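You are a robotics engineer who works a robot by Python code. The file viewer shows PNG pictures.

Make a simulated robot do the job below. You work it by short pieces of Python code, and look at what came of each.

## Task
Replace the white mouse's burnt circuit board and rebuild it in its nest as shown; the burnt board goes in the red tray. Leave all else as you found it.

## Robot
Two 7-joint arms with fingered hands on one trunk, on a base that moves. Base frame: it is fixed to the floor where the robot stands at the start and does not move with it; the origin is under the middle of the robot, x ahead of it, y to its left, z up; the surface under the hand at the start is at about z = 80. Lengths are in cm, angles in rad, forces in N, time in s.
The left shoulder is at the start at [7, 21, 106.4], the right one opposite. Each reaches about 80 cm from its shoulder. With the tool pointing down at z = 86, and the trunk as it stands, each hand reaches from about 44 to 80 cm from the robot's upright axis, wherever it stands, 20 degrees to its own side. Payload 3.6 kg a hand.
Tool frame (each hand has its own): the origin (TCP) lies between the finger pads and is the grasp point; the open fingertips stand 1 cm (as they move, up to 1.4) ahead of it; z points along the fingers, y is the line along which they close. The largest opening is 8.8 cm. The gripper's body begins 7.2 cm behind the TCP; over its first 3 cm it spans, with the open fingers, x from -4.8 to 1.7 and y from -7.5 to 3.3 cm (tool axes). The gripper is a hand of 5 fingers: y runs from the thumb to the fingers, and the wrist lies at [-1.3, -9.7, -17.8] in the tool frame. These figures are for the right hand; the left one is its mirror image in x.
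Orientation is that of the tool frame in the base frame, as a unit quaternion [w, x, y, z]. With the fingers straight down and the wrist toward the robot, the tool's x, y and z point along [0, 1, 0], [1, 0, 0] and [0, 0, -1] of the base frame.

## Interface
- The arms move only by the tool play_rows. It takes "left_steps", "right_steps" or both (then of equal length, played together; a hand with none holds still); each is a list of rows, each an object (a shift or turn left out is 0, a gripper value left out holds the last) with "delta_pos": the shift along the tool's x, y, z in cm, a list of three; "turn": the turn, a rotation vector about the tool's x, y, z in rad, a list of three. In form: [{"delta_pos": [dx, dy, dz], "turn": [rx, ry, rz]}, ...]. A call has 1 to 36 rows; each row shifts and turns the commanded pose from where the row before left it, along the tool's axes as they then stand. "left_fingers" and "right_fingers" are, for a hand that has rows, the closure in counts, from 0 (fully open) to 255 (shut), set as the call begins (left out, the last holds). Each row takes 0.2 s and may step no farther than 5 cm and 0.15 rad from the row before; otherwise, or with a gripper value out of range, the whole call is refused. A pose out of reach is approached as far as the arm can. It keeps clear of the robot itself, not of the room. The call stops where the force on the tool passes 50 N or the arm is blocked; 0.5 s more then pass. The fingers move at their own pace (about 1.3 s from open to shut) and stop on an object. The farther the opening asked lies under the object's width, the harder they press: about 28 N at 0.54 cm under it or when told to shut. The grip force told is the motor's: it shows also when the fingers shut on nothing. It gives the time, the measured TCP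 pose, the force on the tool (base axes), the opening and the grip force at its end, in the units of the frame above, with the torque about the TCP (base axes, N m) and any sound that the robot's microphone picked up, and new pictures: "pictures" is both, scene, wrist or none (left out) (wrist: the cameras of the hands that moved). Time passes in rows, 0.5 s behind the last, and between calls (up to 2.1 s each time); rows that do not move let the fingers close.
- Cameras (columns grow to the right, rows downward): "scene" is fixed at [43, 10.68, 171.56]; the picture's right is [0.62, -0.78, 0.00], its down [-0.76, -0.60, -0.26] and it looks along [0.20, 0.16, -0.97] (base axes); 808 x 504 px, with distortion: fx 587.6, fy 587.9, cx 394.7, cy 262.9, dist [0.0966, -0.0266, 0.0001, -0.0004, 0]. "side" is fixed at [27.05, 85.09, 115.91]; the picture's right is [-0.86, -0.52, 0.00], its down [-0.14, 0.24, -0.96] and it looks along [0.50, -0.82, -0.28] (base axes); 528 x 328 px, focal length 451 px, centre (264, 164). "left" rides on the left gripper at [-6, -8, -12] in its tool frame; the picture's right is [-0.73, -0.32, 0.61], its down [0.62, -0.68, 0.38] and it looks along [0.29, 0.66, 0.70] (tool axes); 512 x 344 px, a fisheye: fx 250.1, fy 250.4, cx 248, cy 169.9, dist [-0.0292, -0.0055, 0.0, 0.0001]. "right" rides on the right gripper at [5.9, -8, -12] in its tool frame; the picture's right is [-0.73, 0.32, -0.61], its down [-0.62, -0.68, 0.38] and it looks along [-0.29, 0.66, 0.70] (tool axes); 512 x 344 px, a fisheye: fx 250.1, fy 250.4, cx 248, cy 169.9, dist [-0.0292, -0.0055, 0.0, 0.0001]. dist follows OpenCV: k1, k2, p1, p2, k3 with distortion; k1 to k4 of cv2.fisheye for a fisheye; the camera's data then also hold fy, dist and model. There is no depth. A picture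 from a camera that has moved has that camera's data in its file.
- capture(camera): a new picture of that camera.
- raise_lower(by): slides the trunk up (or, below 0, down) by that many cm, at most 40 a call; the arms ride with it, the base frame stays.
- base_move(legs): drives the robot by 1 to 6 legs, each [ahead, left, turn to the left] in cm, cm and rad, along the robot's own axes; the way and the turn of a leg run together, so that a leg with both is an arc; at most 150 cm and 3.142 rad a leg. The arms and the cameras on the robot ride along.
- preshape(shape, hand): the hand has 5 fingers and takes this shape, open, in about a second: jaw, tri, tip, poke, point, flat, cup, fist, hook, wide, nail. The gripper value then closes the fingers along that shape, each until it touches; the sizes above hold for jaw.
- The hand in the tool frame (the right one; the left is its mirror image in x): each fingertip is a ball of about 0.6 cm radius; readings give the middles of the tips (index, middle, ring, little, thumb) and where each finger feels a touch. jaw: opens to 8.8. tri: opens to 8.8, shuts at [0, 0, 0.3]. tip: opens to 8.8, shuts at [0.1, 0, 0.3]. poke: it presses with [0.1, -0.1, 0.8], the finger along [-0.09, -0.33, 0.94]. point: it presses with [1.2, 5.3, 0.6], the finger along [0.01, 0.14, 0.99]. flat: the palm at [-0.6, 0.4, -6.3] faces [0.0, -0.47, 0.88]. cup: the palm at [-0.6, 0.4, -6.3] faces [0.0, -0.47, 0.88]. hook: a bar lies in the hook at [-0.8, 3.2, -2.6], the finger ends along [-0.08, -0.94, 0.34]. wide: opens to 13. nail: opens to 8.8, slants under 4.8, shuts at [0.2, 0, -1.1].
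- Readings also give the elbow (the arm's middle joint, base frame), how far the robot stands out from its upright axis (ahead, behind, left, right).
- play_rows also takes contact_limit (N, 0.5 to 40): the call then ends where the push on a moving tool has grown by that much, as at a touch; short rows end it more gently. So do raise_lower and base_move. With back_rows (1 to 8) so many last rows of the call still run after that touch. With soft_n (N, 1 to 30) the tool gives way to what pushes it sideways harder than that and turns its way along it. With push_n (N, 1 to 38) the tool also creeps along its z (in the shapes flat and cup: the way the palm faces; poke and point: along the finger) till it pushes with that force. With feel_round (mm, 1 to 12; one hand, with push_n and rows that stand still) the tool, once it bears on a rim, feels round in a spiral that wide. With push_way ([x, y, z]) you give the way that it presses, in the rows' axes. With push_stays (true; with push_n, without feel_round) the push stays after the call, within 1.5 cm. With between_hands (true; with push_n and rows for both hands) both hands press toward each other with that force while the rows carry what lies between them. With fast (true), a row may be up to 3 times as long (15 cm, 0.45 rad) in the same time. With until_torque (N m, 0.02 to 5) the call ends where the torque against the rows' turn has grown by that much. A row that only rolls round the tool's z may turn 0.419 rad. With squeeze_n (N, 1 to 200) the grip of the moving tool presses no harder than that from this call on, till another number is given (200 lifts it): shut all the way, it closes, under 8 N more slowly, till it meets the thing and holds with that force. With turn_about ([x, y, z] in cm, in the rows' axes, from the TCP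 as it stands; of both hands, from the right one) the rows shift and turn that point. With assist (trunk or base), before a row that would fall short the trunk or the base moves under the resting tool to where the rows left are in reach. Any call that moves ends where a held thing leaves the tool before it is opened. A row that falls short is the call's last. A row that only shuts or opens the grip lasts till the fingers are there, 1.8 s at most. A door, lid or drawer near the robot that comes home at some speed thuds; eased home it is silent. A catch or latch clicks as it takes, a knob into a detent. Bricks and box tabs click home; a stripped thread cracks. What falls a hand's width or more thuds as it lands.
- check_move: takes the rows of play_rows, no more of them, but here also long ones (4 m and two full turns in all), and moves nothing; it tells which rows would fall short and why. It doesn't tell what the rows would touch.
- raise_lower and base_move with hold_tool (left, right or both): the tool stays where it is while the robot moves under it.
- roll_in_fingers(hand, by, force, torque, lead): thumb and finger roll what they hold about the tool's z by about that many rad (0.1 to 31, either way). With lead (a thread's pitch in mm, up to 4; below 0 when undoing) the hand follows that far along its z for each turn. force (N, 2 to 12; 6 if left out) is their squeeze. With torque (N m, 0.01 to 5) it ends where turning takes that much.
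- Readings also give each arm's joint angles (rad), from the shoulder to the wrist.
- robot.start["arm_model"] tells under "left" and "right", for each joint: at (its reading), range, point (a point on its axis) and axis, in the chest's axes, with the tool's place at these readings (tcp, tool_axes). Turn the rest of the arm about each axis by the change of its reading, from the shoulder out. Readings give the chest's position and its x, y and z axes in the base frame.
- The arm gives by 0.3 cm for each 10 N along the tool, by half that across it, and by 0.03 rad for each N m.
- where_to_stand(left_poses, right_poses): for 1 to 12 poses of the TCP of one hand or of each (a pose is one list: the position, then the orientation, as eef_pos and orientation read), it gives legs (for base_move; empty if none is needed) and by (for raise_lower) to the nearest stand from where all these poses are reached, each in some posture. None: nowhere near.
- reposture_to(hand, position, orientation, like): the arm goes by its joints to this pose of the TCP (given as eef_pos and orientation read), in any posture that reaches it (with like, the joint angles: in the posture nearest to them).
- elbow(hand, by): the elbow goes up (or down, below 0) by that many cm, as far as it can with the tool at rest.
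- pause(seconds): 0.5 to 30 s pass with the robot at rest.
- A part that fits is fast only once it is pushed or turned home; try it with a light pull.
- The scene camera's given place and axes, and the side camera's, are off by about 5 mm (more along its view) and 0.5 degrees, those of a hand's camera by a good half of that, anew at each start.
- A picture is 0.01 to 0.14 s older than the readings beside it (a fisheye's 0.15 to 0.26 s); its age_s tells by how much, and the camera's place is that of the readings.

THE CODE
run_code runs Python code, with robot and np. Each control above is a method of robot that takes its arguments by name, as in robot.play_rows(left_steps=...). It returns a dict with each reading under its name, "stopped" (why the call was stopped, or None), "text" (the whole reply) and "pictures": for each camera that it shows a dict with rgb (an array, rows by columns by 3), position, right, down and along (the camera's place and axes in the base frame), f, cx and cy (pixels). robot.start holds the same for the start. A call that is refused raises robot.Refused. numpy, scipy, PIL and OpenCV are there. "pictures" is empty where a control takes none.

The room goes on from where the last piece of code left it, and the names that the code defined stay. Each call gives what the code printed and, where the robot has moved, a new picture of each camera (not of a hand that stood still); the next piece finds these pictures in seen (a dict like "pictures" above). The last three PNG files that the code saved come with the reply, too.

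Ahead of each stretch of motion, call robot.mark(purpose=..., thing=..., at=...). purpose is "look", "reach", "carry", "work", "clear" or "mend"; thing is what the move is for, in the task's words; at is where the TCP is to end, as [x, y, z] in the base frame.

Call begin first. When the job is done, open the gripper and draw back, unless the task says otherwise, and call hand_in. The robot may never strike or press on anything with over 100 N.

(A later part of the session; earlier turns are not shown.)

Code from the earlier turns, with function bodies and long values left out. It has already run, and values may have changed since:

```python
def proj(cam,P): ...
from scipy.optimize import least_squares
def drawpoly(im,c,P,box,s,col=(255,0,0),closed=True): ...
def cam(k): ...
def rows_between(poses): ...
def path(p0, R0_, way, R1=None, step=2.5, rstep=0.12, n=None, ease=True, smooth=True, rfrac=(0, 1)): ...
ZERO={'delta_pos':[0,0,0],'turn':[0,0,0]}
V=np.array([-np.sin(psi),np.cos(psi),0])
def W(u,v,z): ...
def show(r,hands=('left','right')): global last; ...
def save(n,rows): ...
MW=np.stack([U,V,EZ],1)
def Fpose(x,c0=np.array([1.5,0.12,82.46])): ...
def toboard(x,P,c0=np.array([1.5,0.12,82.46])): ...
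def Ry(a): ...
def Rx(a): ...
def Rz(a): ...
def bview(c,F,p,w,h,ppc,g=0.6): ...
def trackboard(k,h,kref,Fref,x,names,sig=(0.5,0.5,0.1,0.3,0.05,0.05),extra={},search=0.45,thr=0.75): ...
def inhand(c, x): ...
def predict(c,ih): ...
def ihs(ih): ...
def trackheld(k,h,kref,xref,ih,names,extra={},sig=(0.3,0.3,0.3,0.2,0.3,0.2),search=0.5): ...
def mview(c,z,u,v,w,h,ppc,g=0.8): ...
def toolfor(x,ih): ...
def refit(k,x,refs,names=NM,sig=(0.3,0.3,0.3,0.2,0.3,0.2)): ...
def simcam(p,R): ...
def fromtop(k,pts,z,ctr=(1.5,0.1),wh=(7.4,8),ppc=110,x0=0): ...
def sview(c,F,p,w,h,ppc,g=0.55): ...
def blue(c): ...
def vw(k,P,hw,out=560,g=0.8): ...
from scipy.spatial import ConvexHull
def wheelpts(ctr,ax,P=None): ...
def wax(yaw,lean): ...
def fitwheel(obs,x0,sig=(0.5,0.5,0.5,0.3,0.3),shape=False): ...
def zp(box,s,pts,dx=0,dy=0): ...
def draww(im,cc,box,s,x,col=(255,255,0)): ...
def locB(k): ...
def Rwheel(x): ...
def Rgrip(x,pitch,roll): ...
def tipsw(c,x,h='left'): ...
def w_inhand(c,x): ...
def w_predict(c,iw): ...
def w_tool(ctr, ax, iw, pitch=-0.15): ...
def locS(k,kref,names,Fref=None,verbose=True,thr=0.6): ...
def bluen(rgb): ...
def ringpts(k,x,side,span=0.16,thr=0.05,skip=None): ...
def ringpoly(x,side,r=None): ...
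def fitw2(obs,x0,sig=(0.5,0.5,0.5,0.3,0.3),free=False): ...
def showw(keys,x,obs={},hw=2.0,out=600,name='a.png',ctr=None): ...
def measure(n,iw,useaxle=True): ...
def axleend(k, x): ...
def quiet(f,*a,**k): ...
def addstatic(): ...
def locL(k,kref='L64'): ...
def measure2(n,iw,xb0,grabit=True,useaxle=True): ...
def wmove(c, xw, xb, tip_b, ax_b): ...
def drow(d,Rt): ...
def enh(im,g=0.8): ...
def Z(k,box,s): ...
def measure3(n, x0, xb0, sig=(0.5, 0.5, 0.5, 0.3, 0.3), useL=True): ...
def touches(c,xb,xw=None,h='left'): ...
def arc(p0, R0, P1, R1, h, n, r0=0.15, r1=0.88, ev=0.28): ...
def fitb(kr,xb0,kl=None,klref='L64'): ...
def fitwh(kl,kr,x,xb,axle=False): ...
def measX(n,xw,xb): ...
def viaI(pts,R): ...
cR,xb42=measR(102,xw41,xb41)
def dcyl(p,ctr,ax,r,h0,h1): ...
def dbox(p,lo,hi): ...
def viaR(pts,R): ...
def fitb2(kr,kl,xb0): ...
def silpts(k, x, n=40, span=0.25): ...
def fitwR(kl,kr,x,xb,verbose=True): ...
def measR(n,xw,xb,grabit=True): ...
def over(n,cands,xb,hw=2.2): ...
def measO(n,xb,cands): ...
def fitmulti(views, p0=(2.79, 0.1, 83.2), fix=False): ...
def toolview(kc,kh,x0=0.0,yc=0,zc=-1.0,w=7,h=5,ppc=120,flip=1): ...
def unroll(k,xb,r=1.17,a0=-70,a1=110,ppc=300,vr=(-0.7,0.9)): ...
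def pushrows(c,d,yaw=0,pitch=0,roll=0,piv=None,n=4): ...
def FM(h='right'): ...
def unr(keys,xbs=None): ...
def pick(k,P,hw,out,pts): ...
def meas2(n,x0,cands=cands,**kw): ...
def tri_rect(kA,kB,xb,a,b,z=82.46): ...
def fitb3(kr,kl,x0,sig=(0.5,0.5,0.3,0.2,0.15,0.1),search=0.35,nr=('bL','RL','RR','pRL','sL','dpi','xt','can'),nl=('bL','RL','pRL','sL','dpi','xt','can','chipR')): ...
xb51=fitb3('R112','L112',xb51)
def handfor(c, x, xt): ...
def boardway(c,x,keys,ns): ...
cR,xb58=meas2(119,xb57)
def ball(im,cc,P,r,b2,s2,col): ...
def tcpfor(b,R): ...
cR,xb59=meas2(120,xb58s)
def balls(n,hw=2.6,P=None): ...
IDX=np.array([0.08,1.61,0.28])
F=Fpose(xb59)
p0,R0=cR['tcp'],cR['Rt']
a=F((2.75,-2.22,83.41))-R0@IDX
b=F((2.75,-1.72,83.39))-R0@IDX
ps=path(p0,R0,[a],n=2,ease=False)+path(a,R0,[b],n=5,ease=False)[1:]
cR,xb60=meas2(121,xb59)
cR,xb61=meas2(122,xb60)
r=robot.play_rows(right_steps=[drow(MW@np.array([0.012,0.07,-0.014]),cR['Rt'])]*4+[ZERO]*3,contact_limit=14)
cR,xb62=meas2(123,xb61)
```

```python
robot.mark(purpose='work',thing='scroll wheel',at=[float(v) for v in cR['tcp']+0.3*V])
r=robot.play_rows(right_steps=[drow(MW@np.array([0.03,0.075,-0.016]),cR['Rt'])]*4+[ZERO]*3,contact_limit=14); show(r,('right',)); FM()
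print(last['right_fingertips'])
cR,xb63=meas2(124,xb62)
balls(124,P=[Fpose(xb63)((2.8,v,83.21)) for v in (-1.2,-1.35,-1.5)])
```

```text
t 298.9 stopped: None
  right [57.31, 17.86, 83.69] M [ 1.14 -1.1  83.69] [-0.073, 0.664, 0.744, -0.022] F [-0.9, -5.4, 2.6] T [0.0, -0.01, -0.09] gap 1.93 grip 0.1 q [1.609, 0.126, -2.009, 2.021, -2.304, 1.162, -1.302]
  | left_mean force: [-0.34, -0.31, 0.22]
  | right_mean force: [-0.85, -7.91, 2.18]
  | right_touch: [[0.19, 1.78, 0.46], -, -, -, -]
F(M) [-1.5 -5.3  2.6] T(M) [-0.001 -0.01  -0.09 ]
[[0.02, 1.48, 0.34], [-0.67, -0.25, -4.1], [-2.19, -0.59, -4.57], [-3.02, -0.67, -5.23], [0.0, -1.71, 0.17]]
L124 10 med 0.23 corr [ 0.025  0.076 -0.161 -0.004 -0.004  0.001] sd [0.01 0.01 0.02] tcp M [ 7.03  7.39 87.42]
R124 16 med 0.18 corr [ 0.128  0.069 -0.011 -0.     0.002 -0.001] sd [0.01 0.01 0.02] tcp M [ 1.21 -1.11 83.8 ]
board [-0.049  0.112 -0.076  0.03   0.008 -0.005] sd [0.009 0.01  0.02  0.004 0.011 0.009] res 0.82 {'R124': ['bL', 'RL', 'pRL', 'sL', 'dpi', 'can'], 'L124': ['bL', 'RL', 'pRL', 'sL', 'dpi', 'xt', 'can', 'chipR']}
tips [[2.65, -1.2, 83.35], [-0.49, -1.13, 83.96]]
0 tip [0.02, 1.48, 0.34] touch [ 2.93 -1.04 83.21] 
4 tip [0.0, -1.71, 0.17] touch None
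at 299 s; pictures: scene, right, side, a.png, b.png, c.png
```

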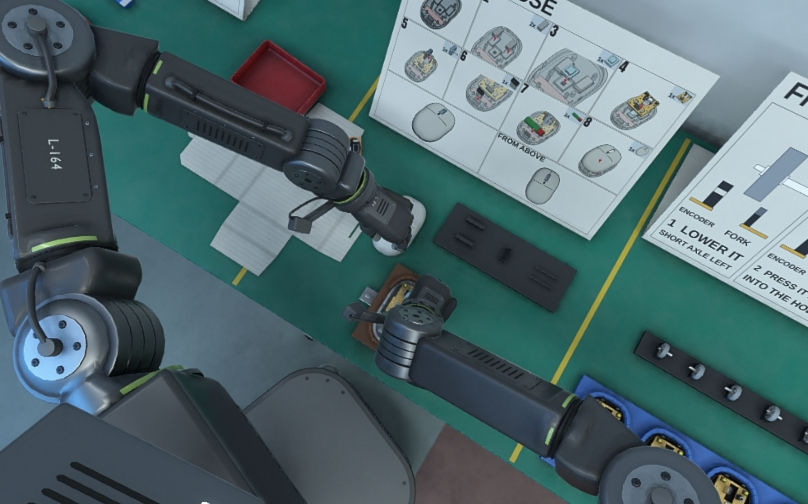

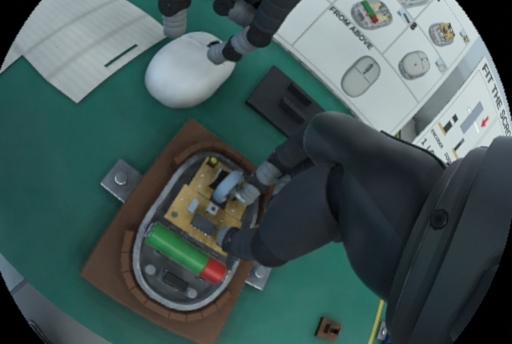

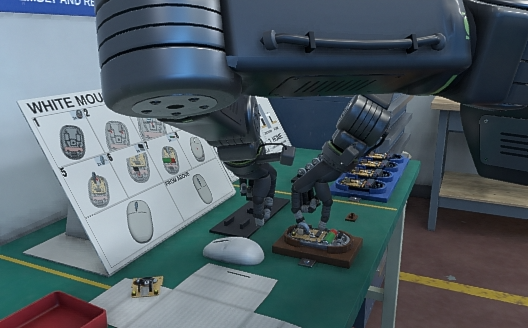

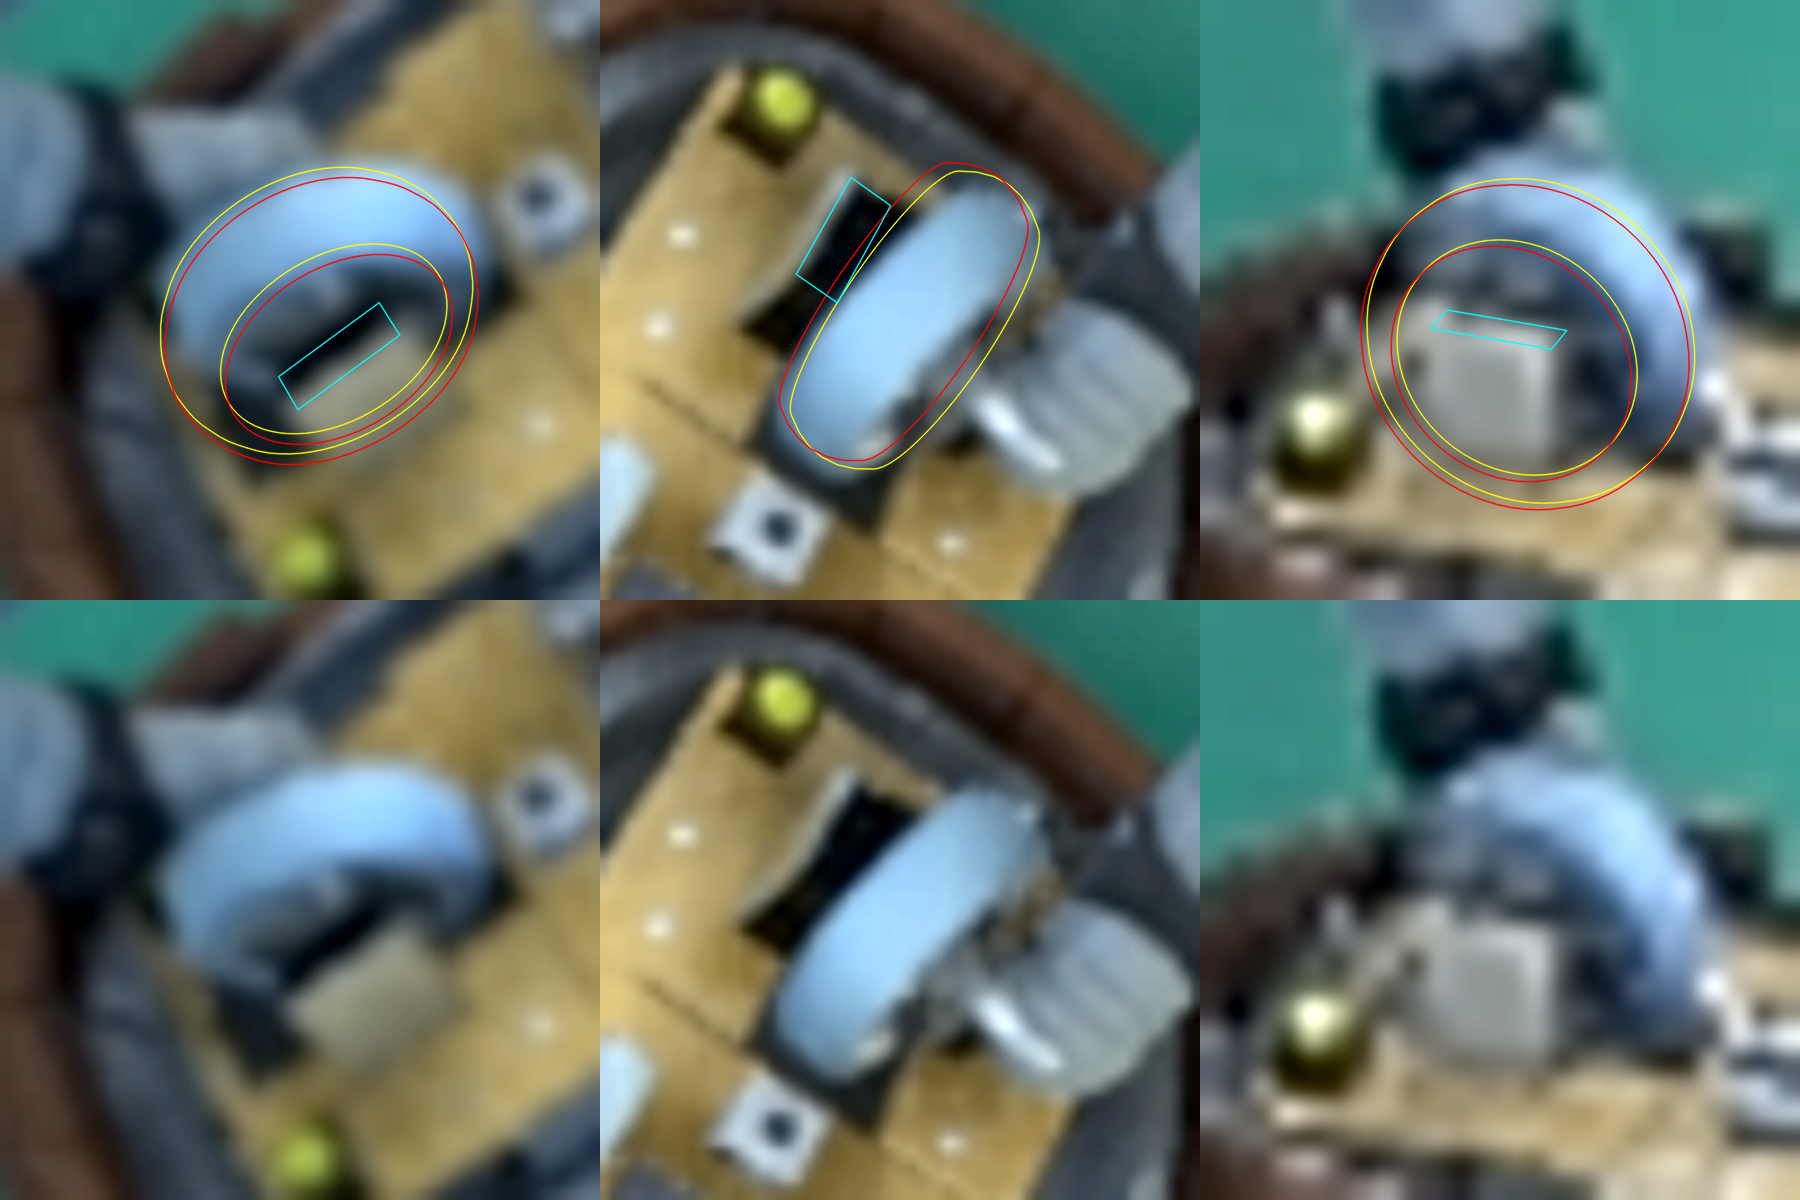

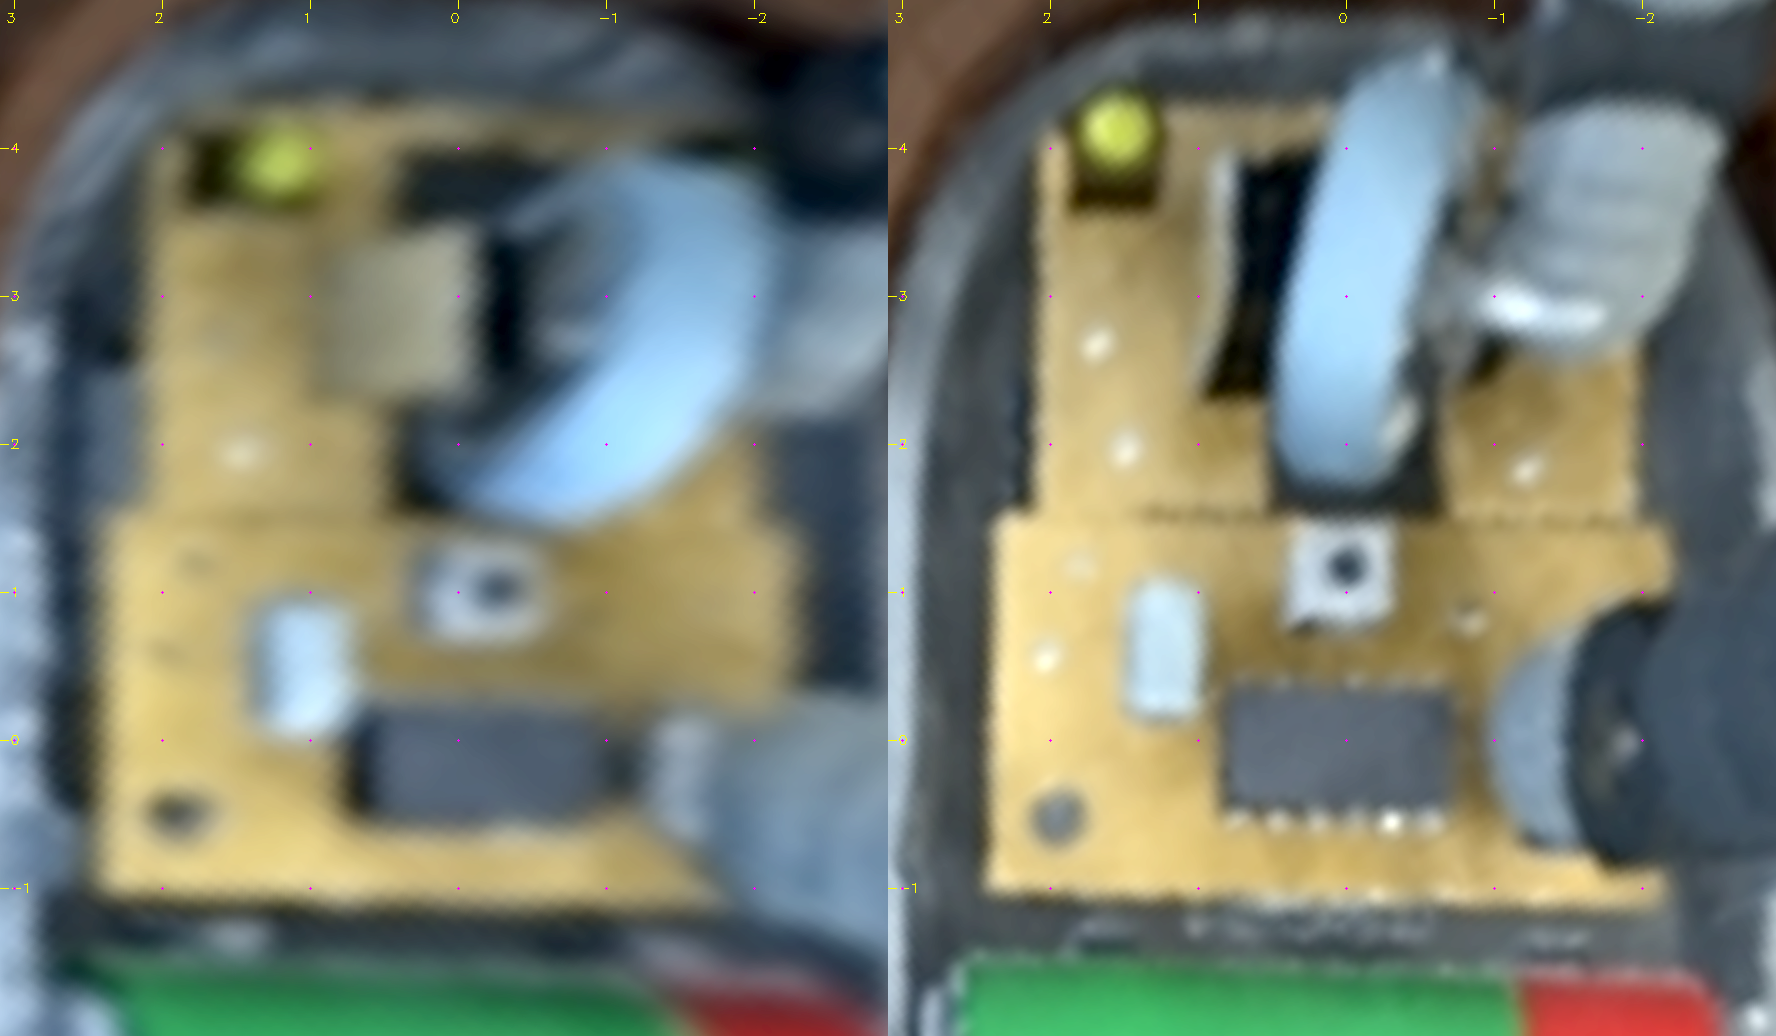

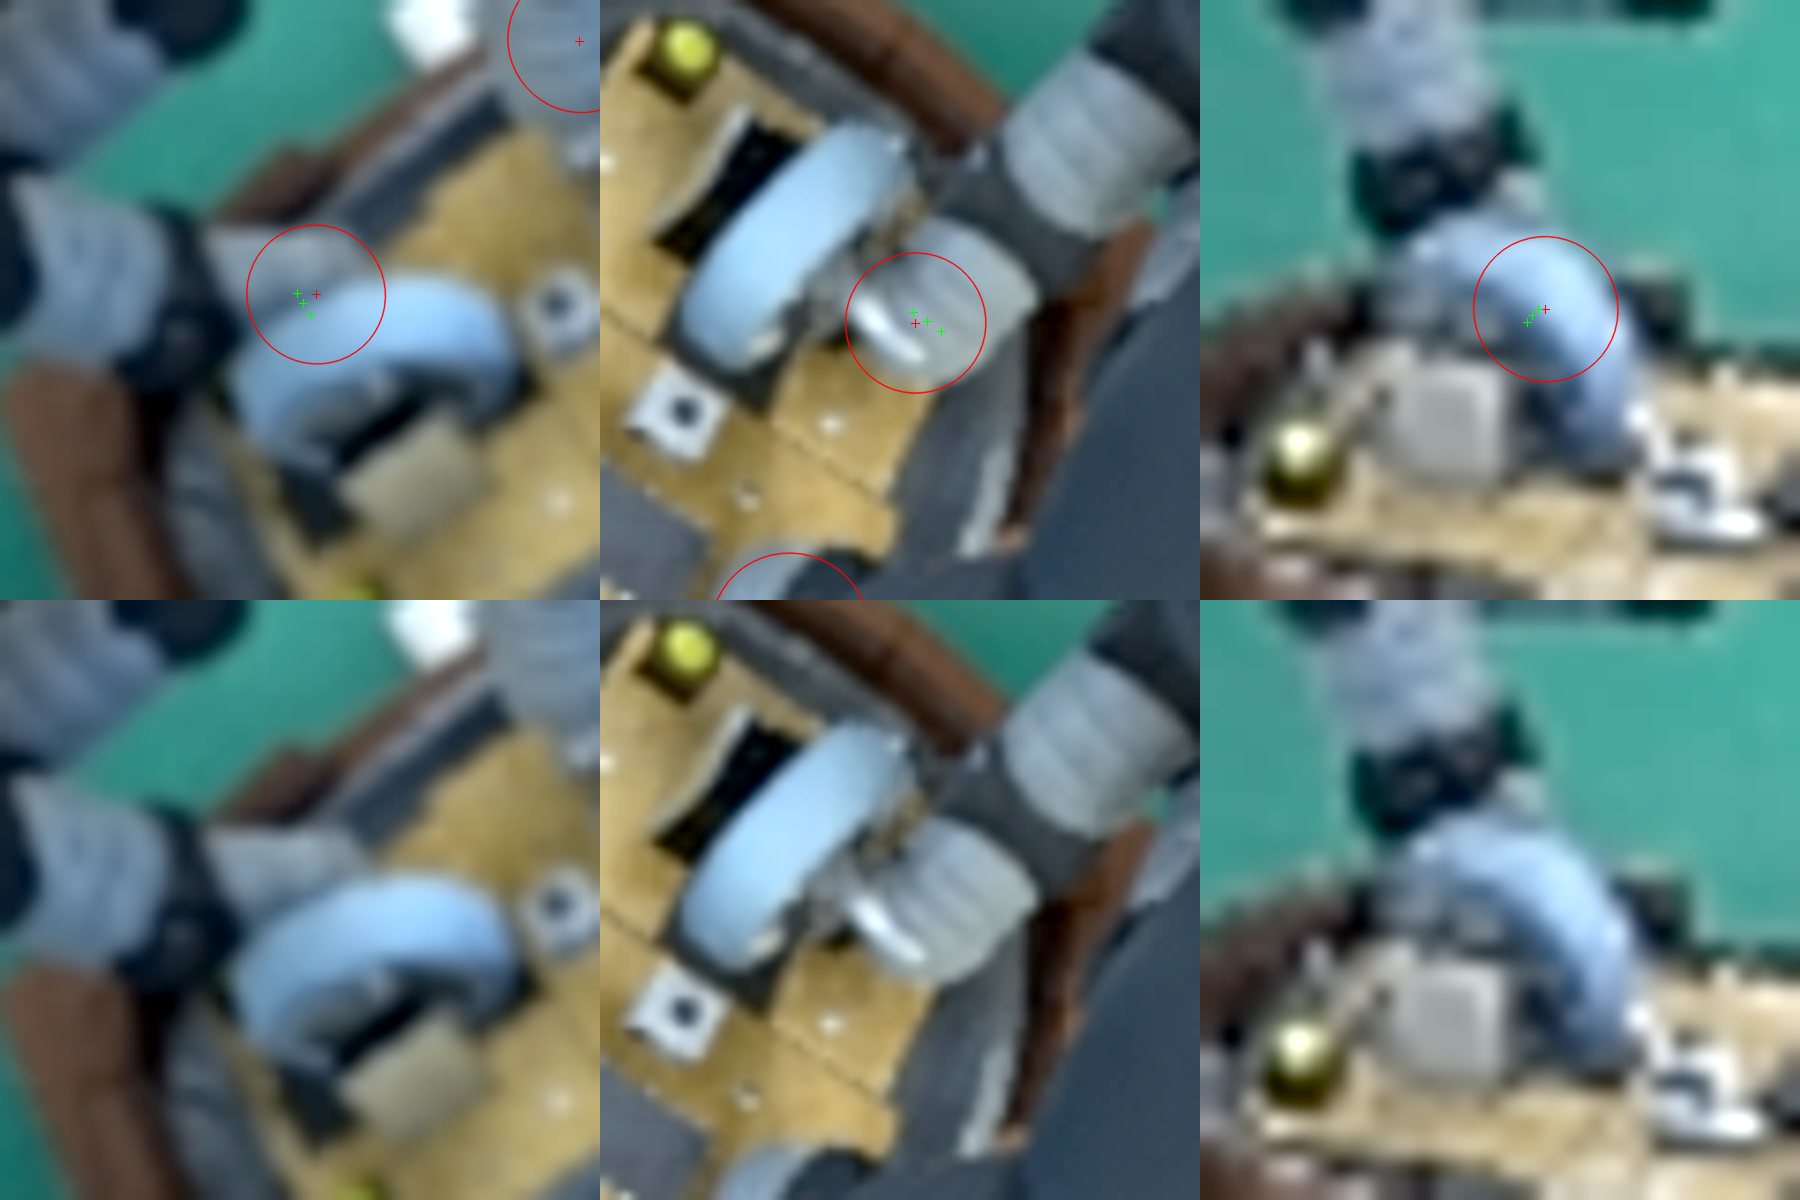

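```python
def fitsil(views,q0,sides=None):
    pass
cs=[((2.66,0.04,83.42),-0.2,-0.28),((2.8,0.04,83.21),0,0)]
def over2(n,cs,xb,hw=2.2,keys='LRD'):
    ims=[];raw=[]; F=Fpose(xb)
    for k in [a+'%d'%n for a in keys]:
        cc,b2,s2,im=vw(k,F((2.8,-0.3,83.3)),hw,600,1.0); im=enh(im,0.9); raw.append(im.copy())
        for (yaw,lean,tv),col in zip(cs,((255,255,0),(255,0,0),(0,255,0))):
            ax=wax(0.12+xb[3]+yaw,lean); tip=F((2.8,tv,83.21)); ctr=tip-0.77*ax
            P=wheelpts(ctr,ax); drawpoly(im,cc,P[ConvexHull(proj(cc,P)).vertices],b2,s2,col)
            drawpoly(im,cc,[ctr-0.33*ax,ctr-1.3*ax],b2,s2,col)
            if k[0]=='L': print('ctr',toboard(xb,ctr).round(2),'at fork',toboard(xb,ctr-0.82*ax).round(2),'end',toboard(xb,ctr-1.3*ax).round(2))
        for u0,u1 in ((2.42,2.62),(3.0,3.2)): drawpoly(im,cc,[F(p) for p in ((u0,-0.67,83.55),(u1,-0.67,83.55),(u1,-0.87,83.55),(u0,-0.87,83.55))],b2,s2,(0,255,255))
        ims.append(im)
    save('a.png',[ims,raw])
over2(124,[(-0.2,-0.26,0.8)],xb63)
ims=[]
for k,xb in (('R119',xb58),('R120',xb59),('R112',xb51),('L112',xb51)):
    ims.append(bview(cam(k),Fpose(xb),(2.8,-0.9,83.4),2.2,2.6,200,0.6))
r2=[]
for k,xb in (('R101',xb42),('R87',xb42),('R90',xb42),('L40',None)):
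    try:
        cc,b2,s2,im=vw(k,Fpose(xb42)((2.8,-0.8,83.2)) if xb is not None else W(2.7,0.5,84),1.4 if xb is not None else 2,440,0.7); r2.append(enh(im,0.8))
    except Exception as e: print(e)
save('b.png',[ims,r2])
```

```text
ctr [2.650e+00 7.000e-02 8.341e+01] at fork [ 2.5  -0.7  83.63] end [ 2.41 -1.16 83.76]
at 299 s; pictures: a.png, b.png
```

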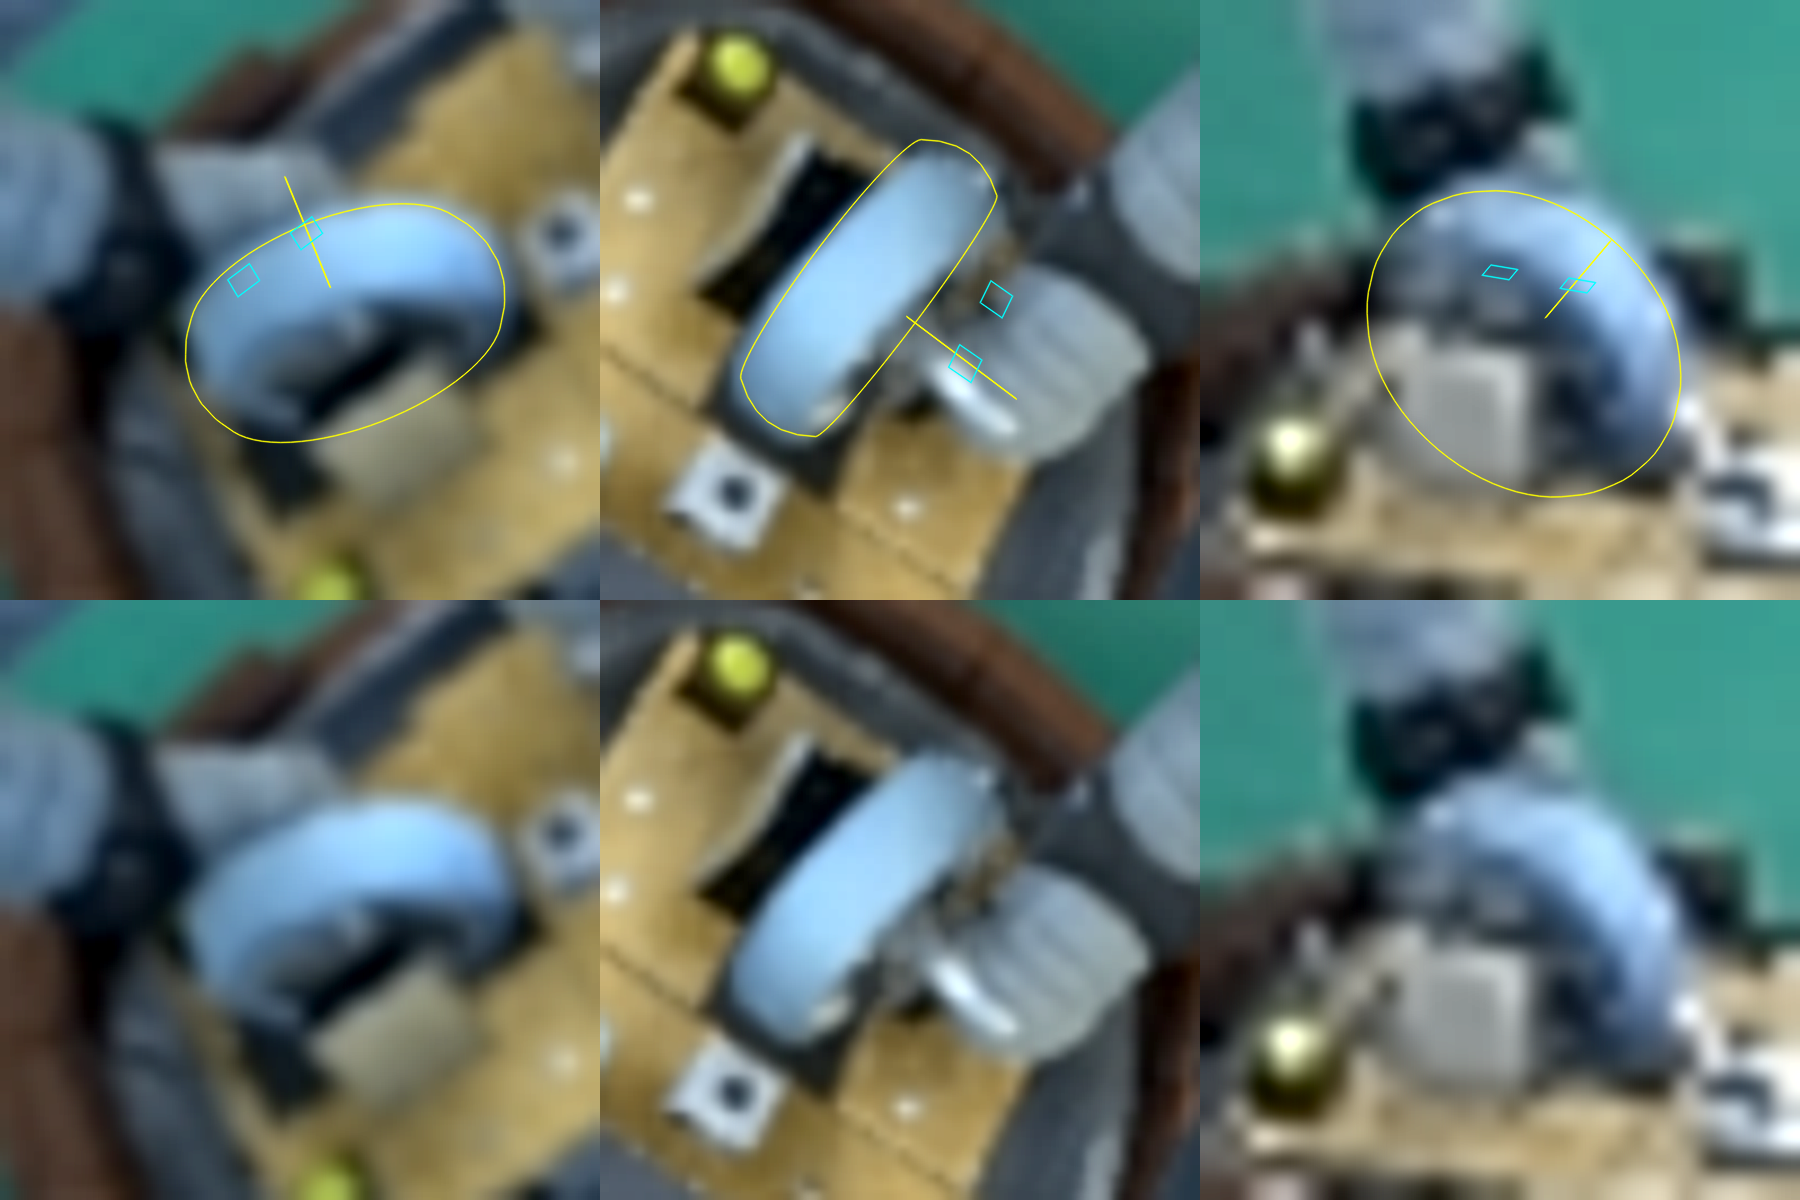

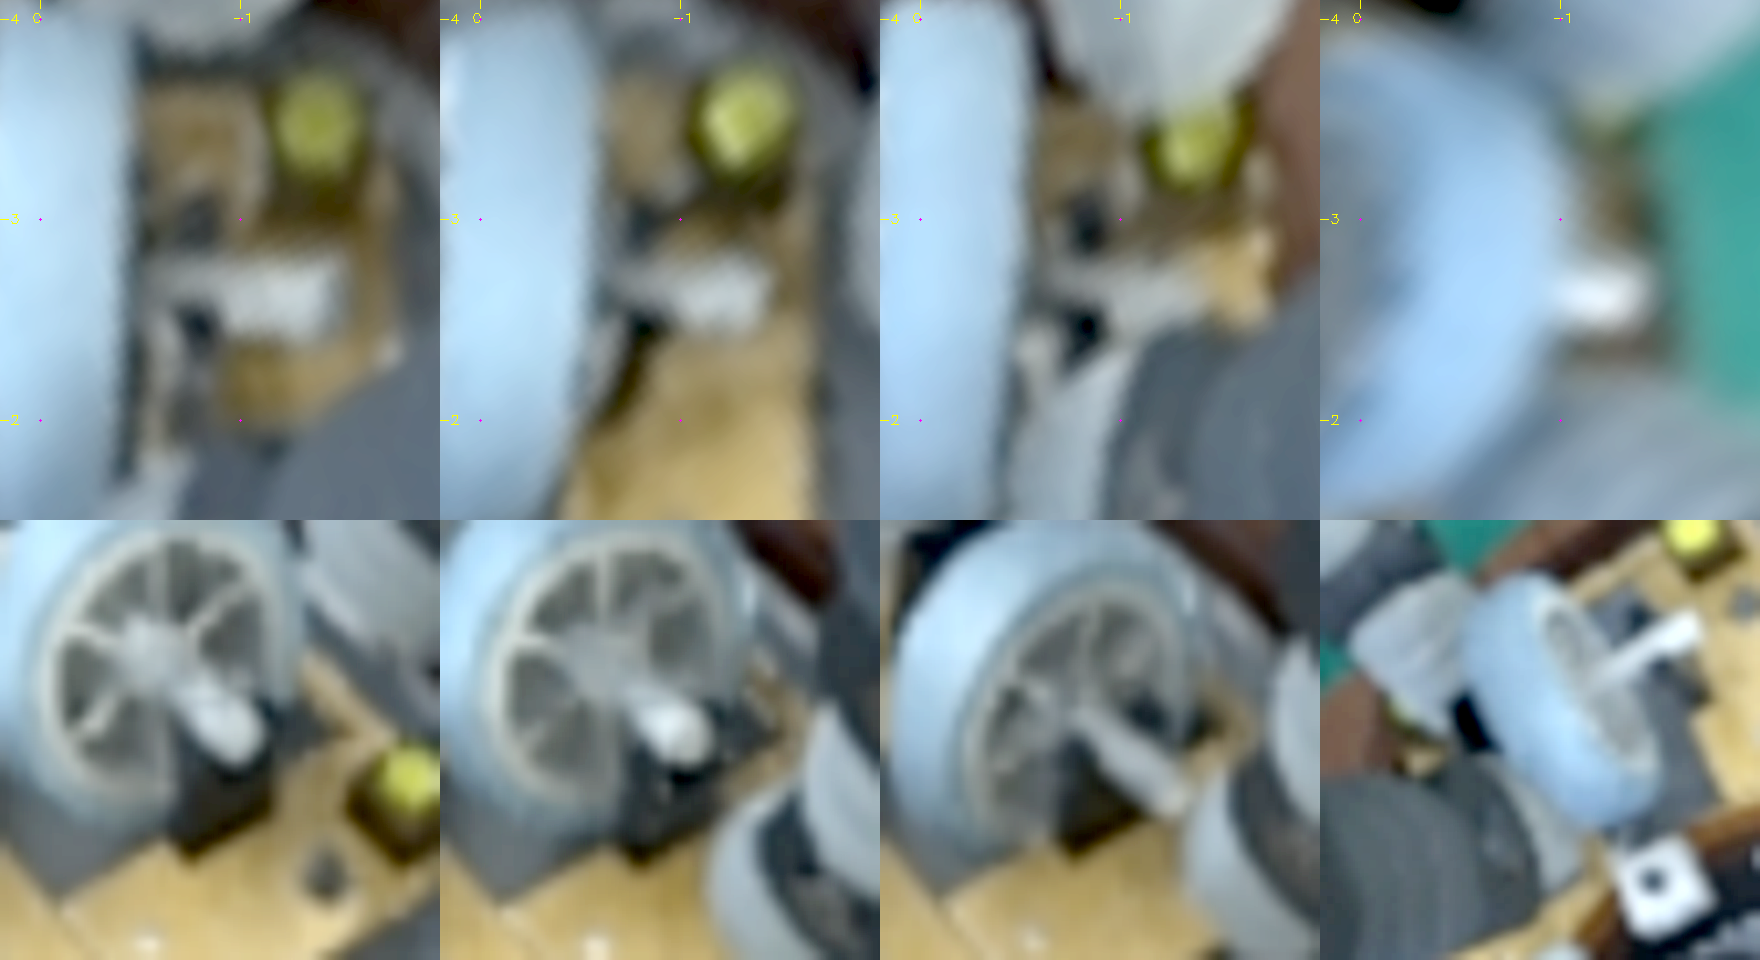

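```python
robot.mark(purpose='mend',thing='scroll wheel',at=[float(v) for v in cR['tcp']-1.15*V])
rows=[drow(MW@np.array([0.0,-0.15,0.0]),cR['Rt'])]*3+[drow(MW@np.array([0.02,-0.24,0.06]),cR['Rt'])]*3
r=robot.play_rows(right_steps=rows); show(r,('right',)); FM()
print(last['right_fingertips'])
cR,xb64=meas2(125,xb63)
over2(125,[(-0.25,-0.2,0.8),(0,0,0.8)],xb64)
```

```text
t 300.6 stopped: None
  right [57.69, 16.88, 83.75] M [ 1.4  -2.12 83.75] [-0.074, 0.663, 0.745, -0.023] F [0.0, -0.1, 0.0] T [-0.03, -0.01, 0.0] gap 1.92 grip 0.0 q [1.614, 0.159, -2.018, 2.035, -2.307, 1.143, -1.318]
F(M) [-0.  -0.1  0. ] T(M) [-0.031 -0.006  0.   ]
[[0.04, 1.66, 0.45], [-0.67, -0.25, -4.1], [-2.19, -0.59, -4.57], [-3.02, -0.67, -5.23], [0.0, -1.71, 0.17]]
L125 10 med 0.24 corr [-0.017 -0.095 -0.061 -0.005 -0.004 -0.   ] sd [0.01 0.01 0.02] tcp M [ 7.05  7.39 87.41]
R125 16 med 0.19 corr [-0.017  0.154 -0.02   0.001  0.001 -0.   ] sd [0.01 0.01 0.02] tcp M [ 1.33 -2.03 83.85]
board [-0.     0.065 -0.073  0.034  0.015 -0.002] sd [0.008 0.009 0.02  0.004 0.01  0.009] res 0.69 {'R125': ['bL', 'RL', 'pRL', 'sL', 'dpi', 'xt', 'can'], 'L125': ['bL', 'RL', 'pRL', 'sL', 'dpi', 'xt', 'chipR']}
tips [[2.85, -2.05, 83.29], [-0.45, -1.99, 84.02]]
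0 tip [0.04, 1.66, 0.45] touch None 
4 tip [0.0, -1.71, 0.17] touch None 
ctr [2.610e+00 7.000e-02 8.337e+01] at fork [ 2.42 -0.7  83.55] end [ 2.3  -1.16 83.65]
ctr [2.800e+00 3.000e-02 8.322e+01] at fork [ 2.8  -0.79 83.23] end [ 2.8  -1.27 83.24]
at 301 s; pictures: scene, right, side, b.png, a.png
```

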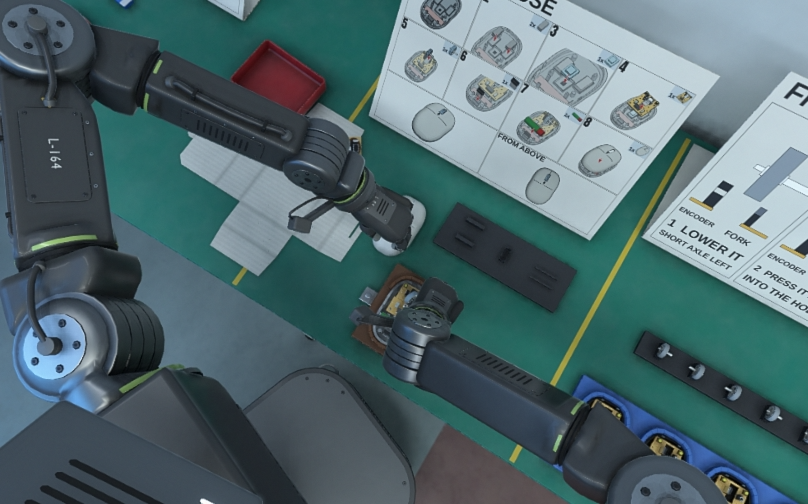

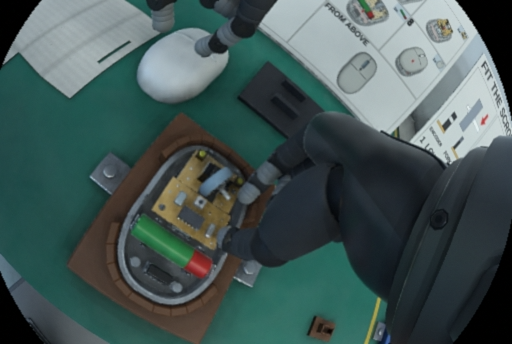

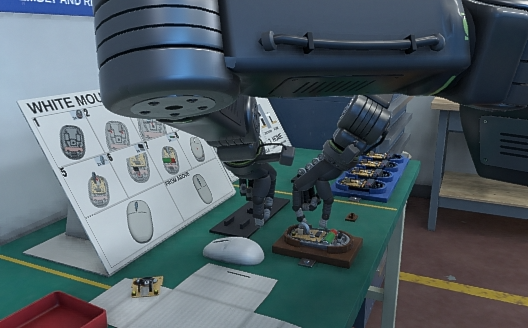

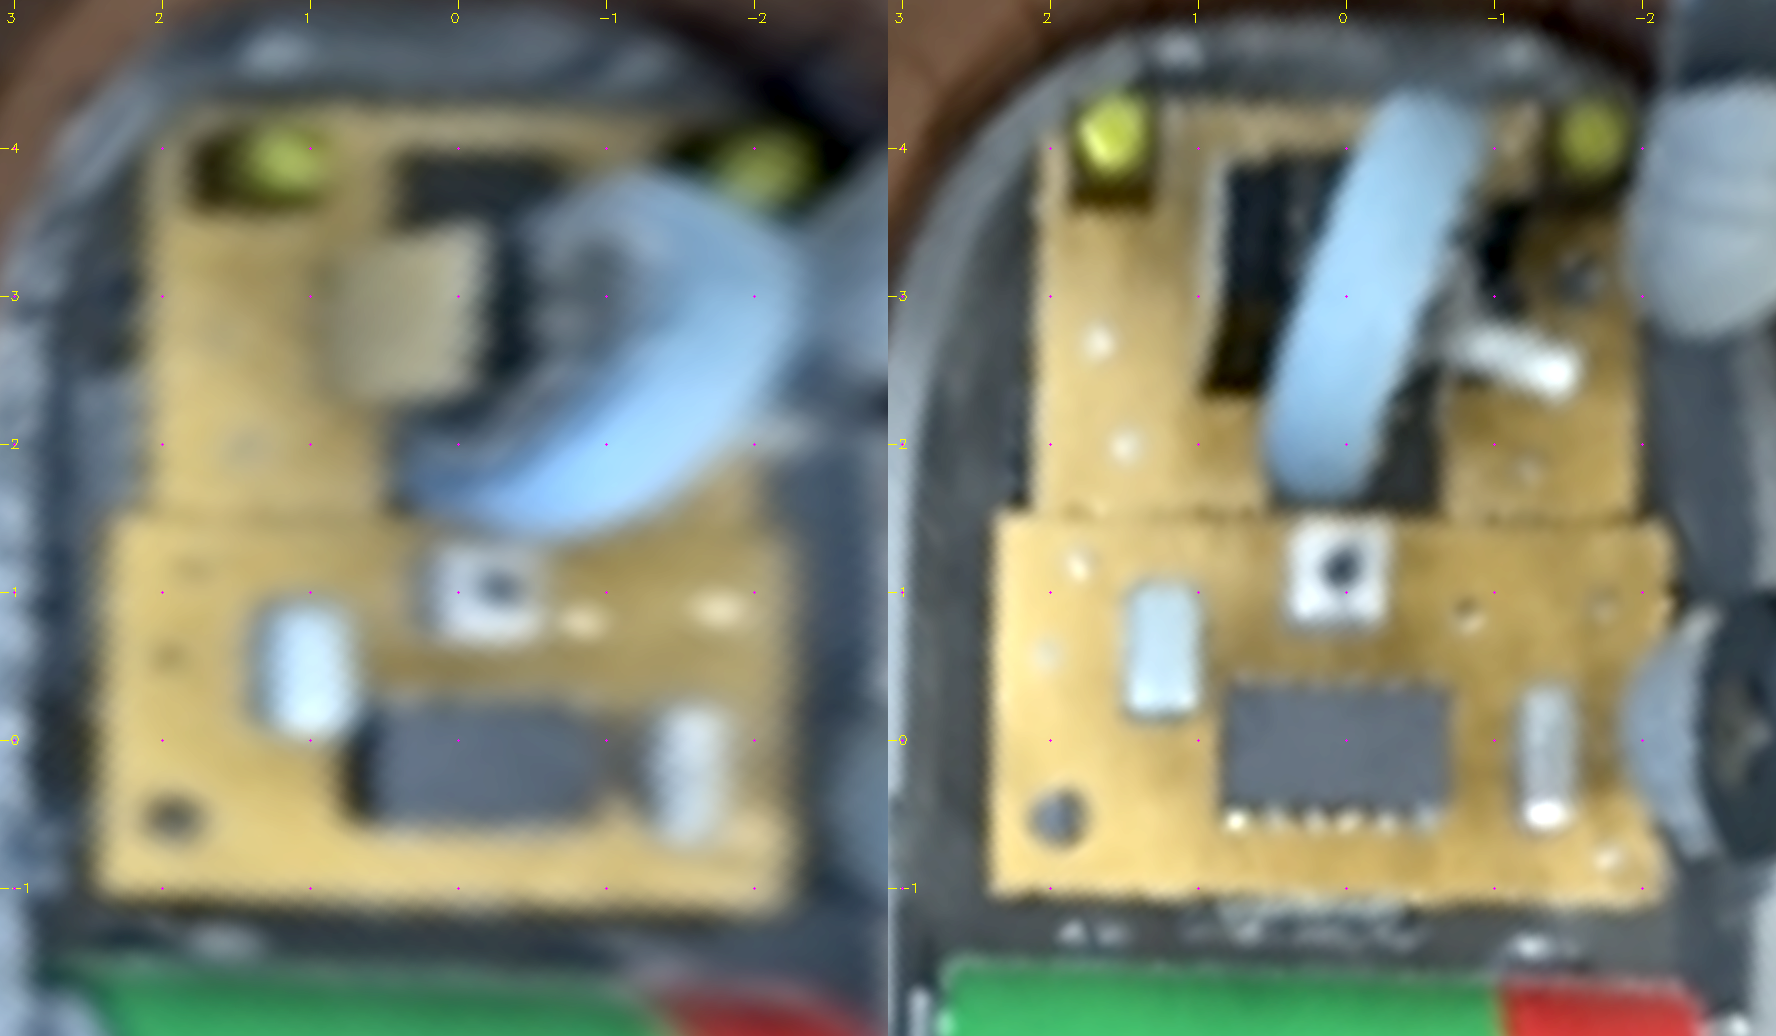

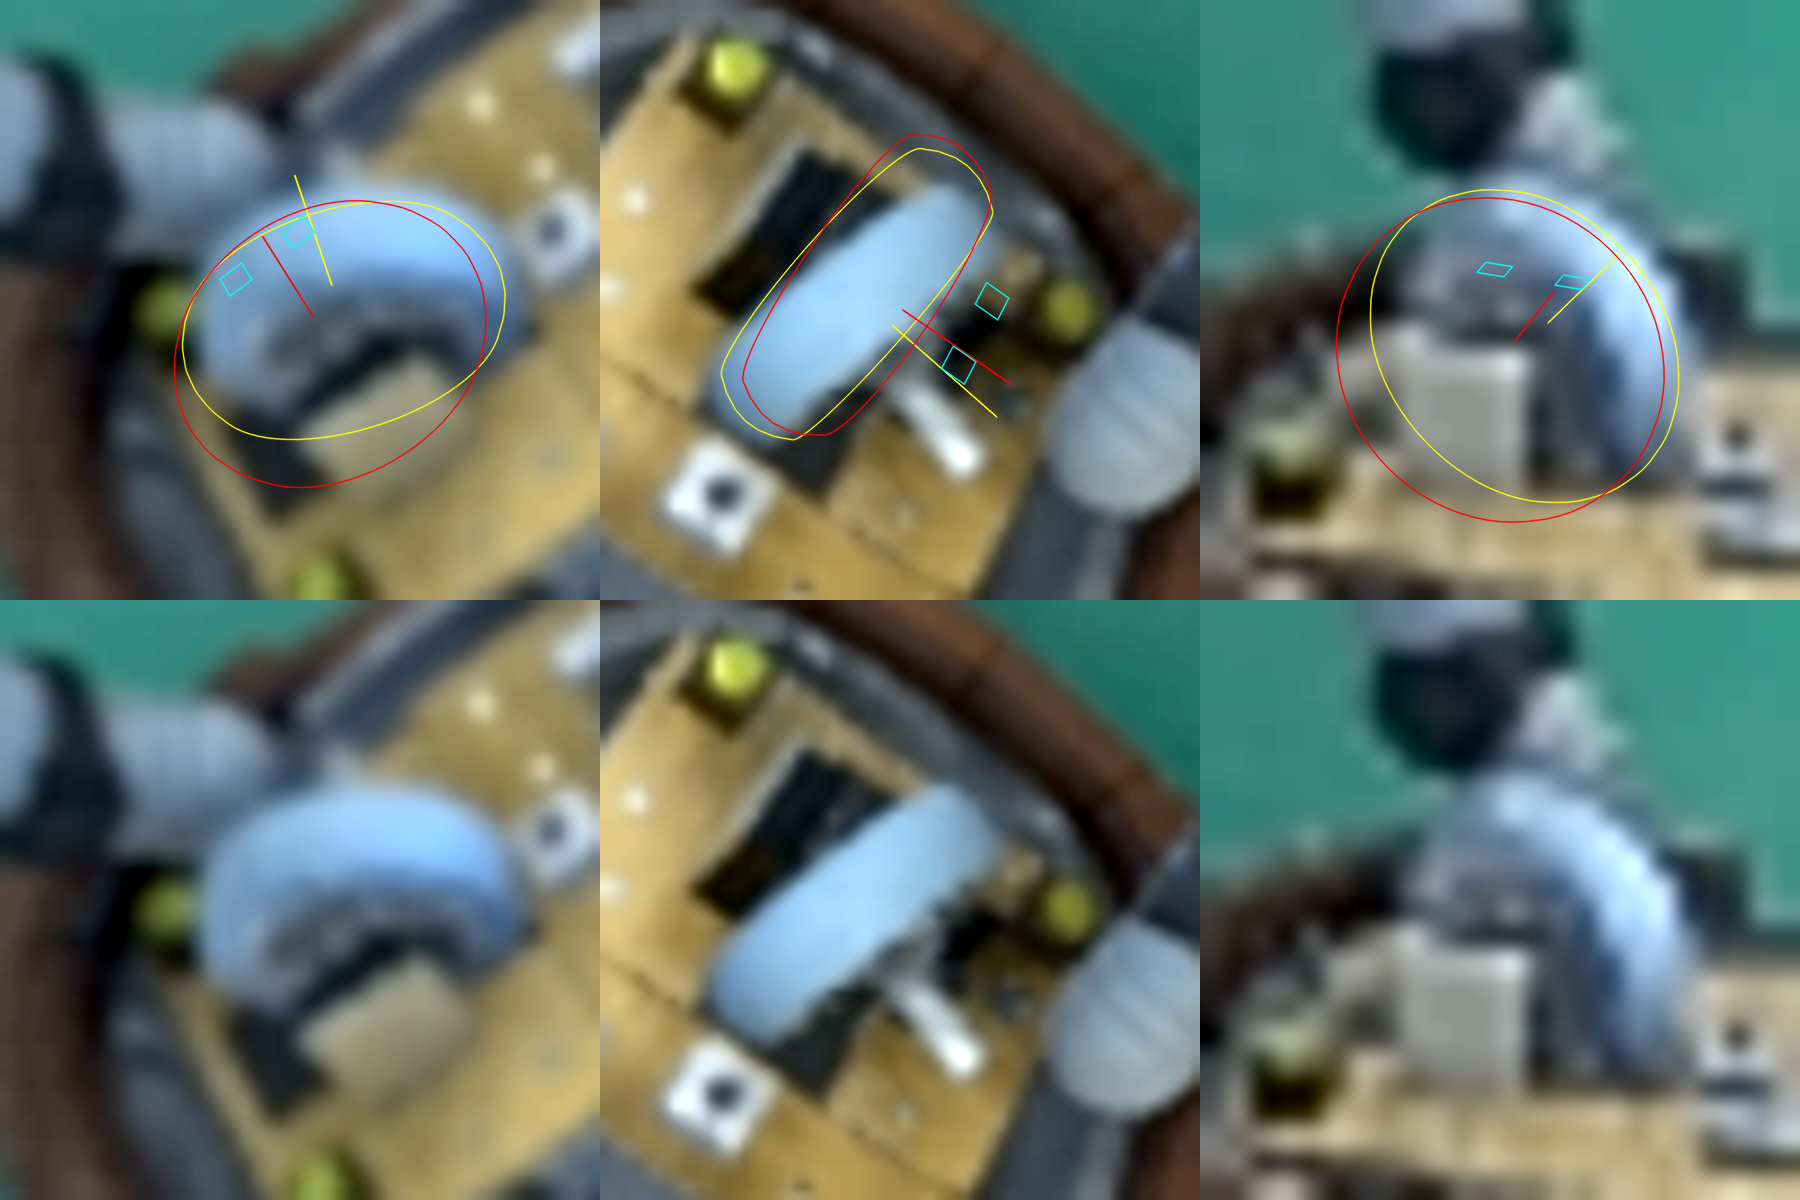

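```python
def overx(n,xs,xb,hw=2.2,keys='LRD',name='a.png'):
    ims=[];raw=[]; F=Fpose(xb)
    for k in [a+'%d'%n for a in keys]:
        cc,b2,s2,im=vw(k,F((2.7,-0.2,83.3)),hw,600,1.0); im=enh(im,0.9); raw.append(im.copy())
        for q,col in zip(xs,((255,255,0),(255,0,0),(0,255,0))):
            x=np.r_[F(q[:3]),0.12+xb[3]+q[3],q[4]]; ax=wax(x[3],x[4]); ctr=x[:3]
            P=wheelpts(ctr,ax); drawpoly(im,cc,P[ConvexHull(proj(cc,P)).vertices],b2,s2,col)
            if k[0]!='R': drawpoly(im,cc,ringpoly(x,1),b2,s2,col)
            else: drawpoly(im,cc,[ctr-0.33*ax,ctr-1.3*ax],b2,s2,col)
            if k[0]=='L': print('ctr',toboard(xb,ctr).round(2),'stub',toboard(xb,ctr+0.77*ax).round(2),'at fork',toboard(xb,ctr-0.82*ax).round(2),'end',toboard(xb,ctr-1.3*ax).round(2))
        ims.append(im)
    save(name,[ims,raw])
def silfit(n,xb,pts,q0,axend=None,sig=(0.3,0.3,0.3,0.3,0.3),hw=2.2):
    # pts: {cam letter: [(x,y) on the outline, in the 600 px tiles of overx]}
    F=Fpose(xb); ob={}
    for a,L in pts.items():
        k=a+'%d'%n; cc,b2,s2,_=vw(k,F((2.7,-0.2,83.3)),hw,600,1.0); ob[k]=np.array([[b2[0]+(x+.5)/s2-.5,b2[1]+(y+.5)/s2-.5] for x,y in L])
    if axend is not None:
        cc,b2,s2,_=vw('R%d'%n,F((2.7,-0.2,83.3)),hw,600,1.0); ae=np.array([b2[0]+(axend[0]+.5)/s2-.5,b2[1]+(axend[1]+.5)/s2-.5])
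    def res(q):
        ax=wax(0.12+xb[3]+q[3],q[4]); ctr=F(q[:3]); P=wheelpts(ctr,ax); out=[]
        for k,uv in ob.items():
            Hh=ConvexHull(proj(cam(k),P)).equations; out+=list((uv@Hh[:,:2].T+Hh[:,2]).max(1)/0.5)
        if axend is not None: out+=list((proj(cam('R%d'%n),ctr-1.25*ax)[0]-ae)/0.4)
        return np.r_[out,(q-q0)/sig]
    s=least_squares(res,np.array(q0,float),x_scale=0.1); print(s.x.round(3),np.sqrt(np.diag(np.linalg.inv(s.jac.T@s.jac))).round(3)); return s.x
q125=np.array([2.5,-0.03,83.3,-0.38,-0.1])
overx(125,[q125],xb64)
```

```text
ctr [ 2.50e+00 -3.00e-02  8.33e+01] stub [ 2.78  0.68 83.21] at fork [ 2.2  -0.79 83.39] end [ 2.02 -1.23 83.45]
at 301 s; pictures: a.png
```

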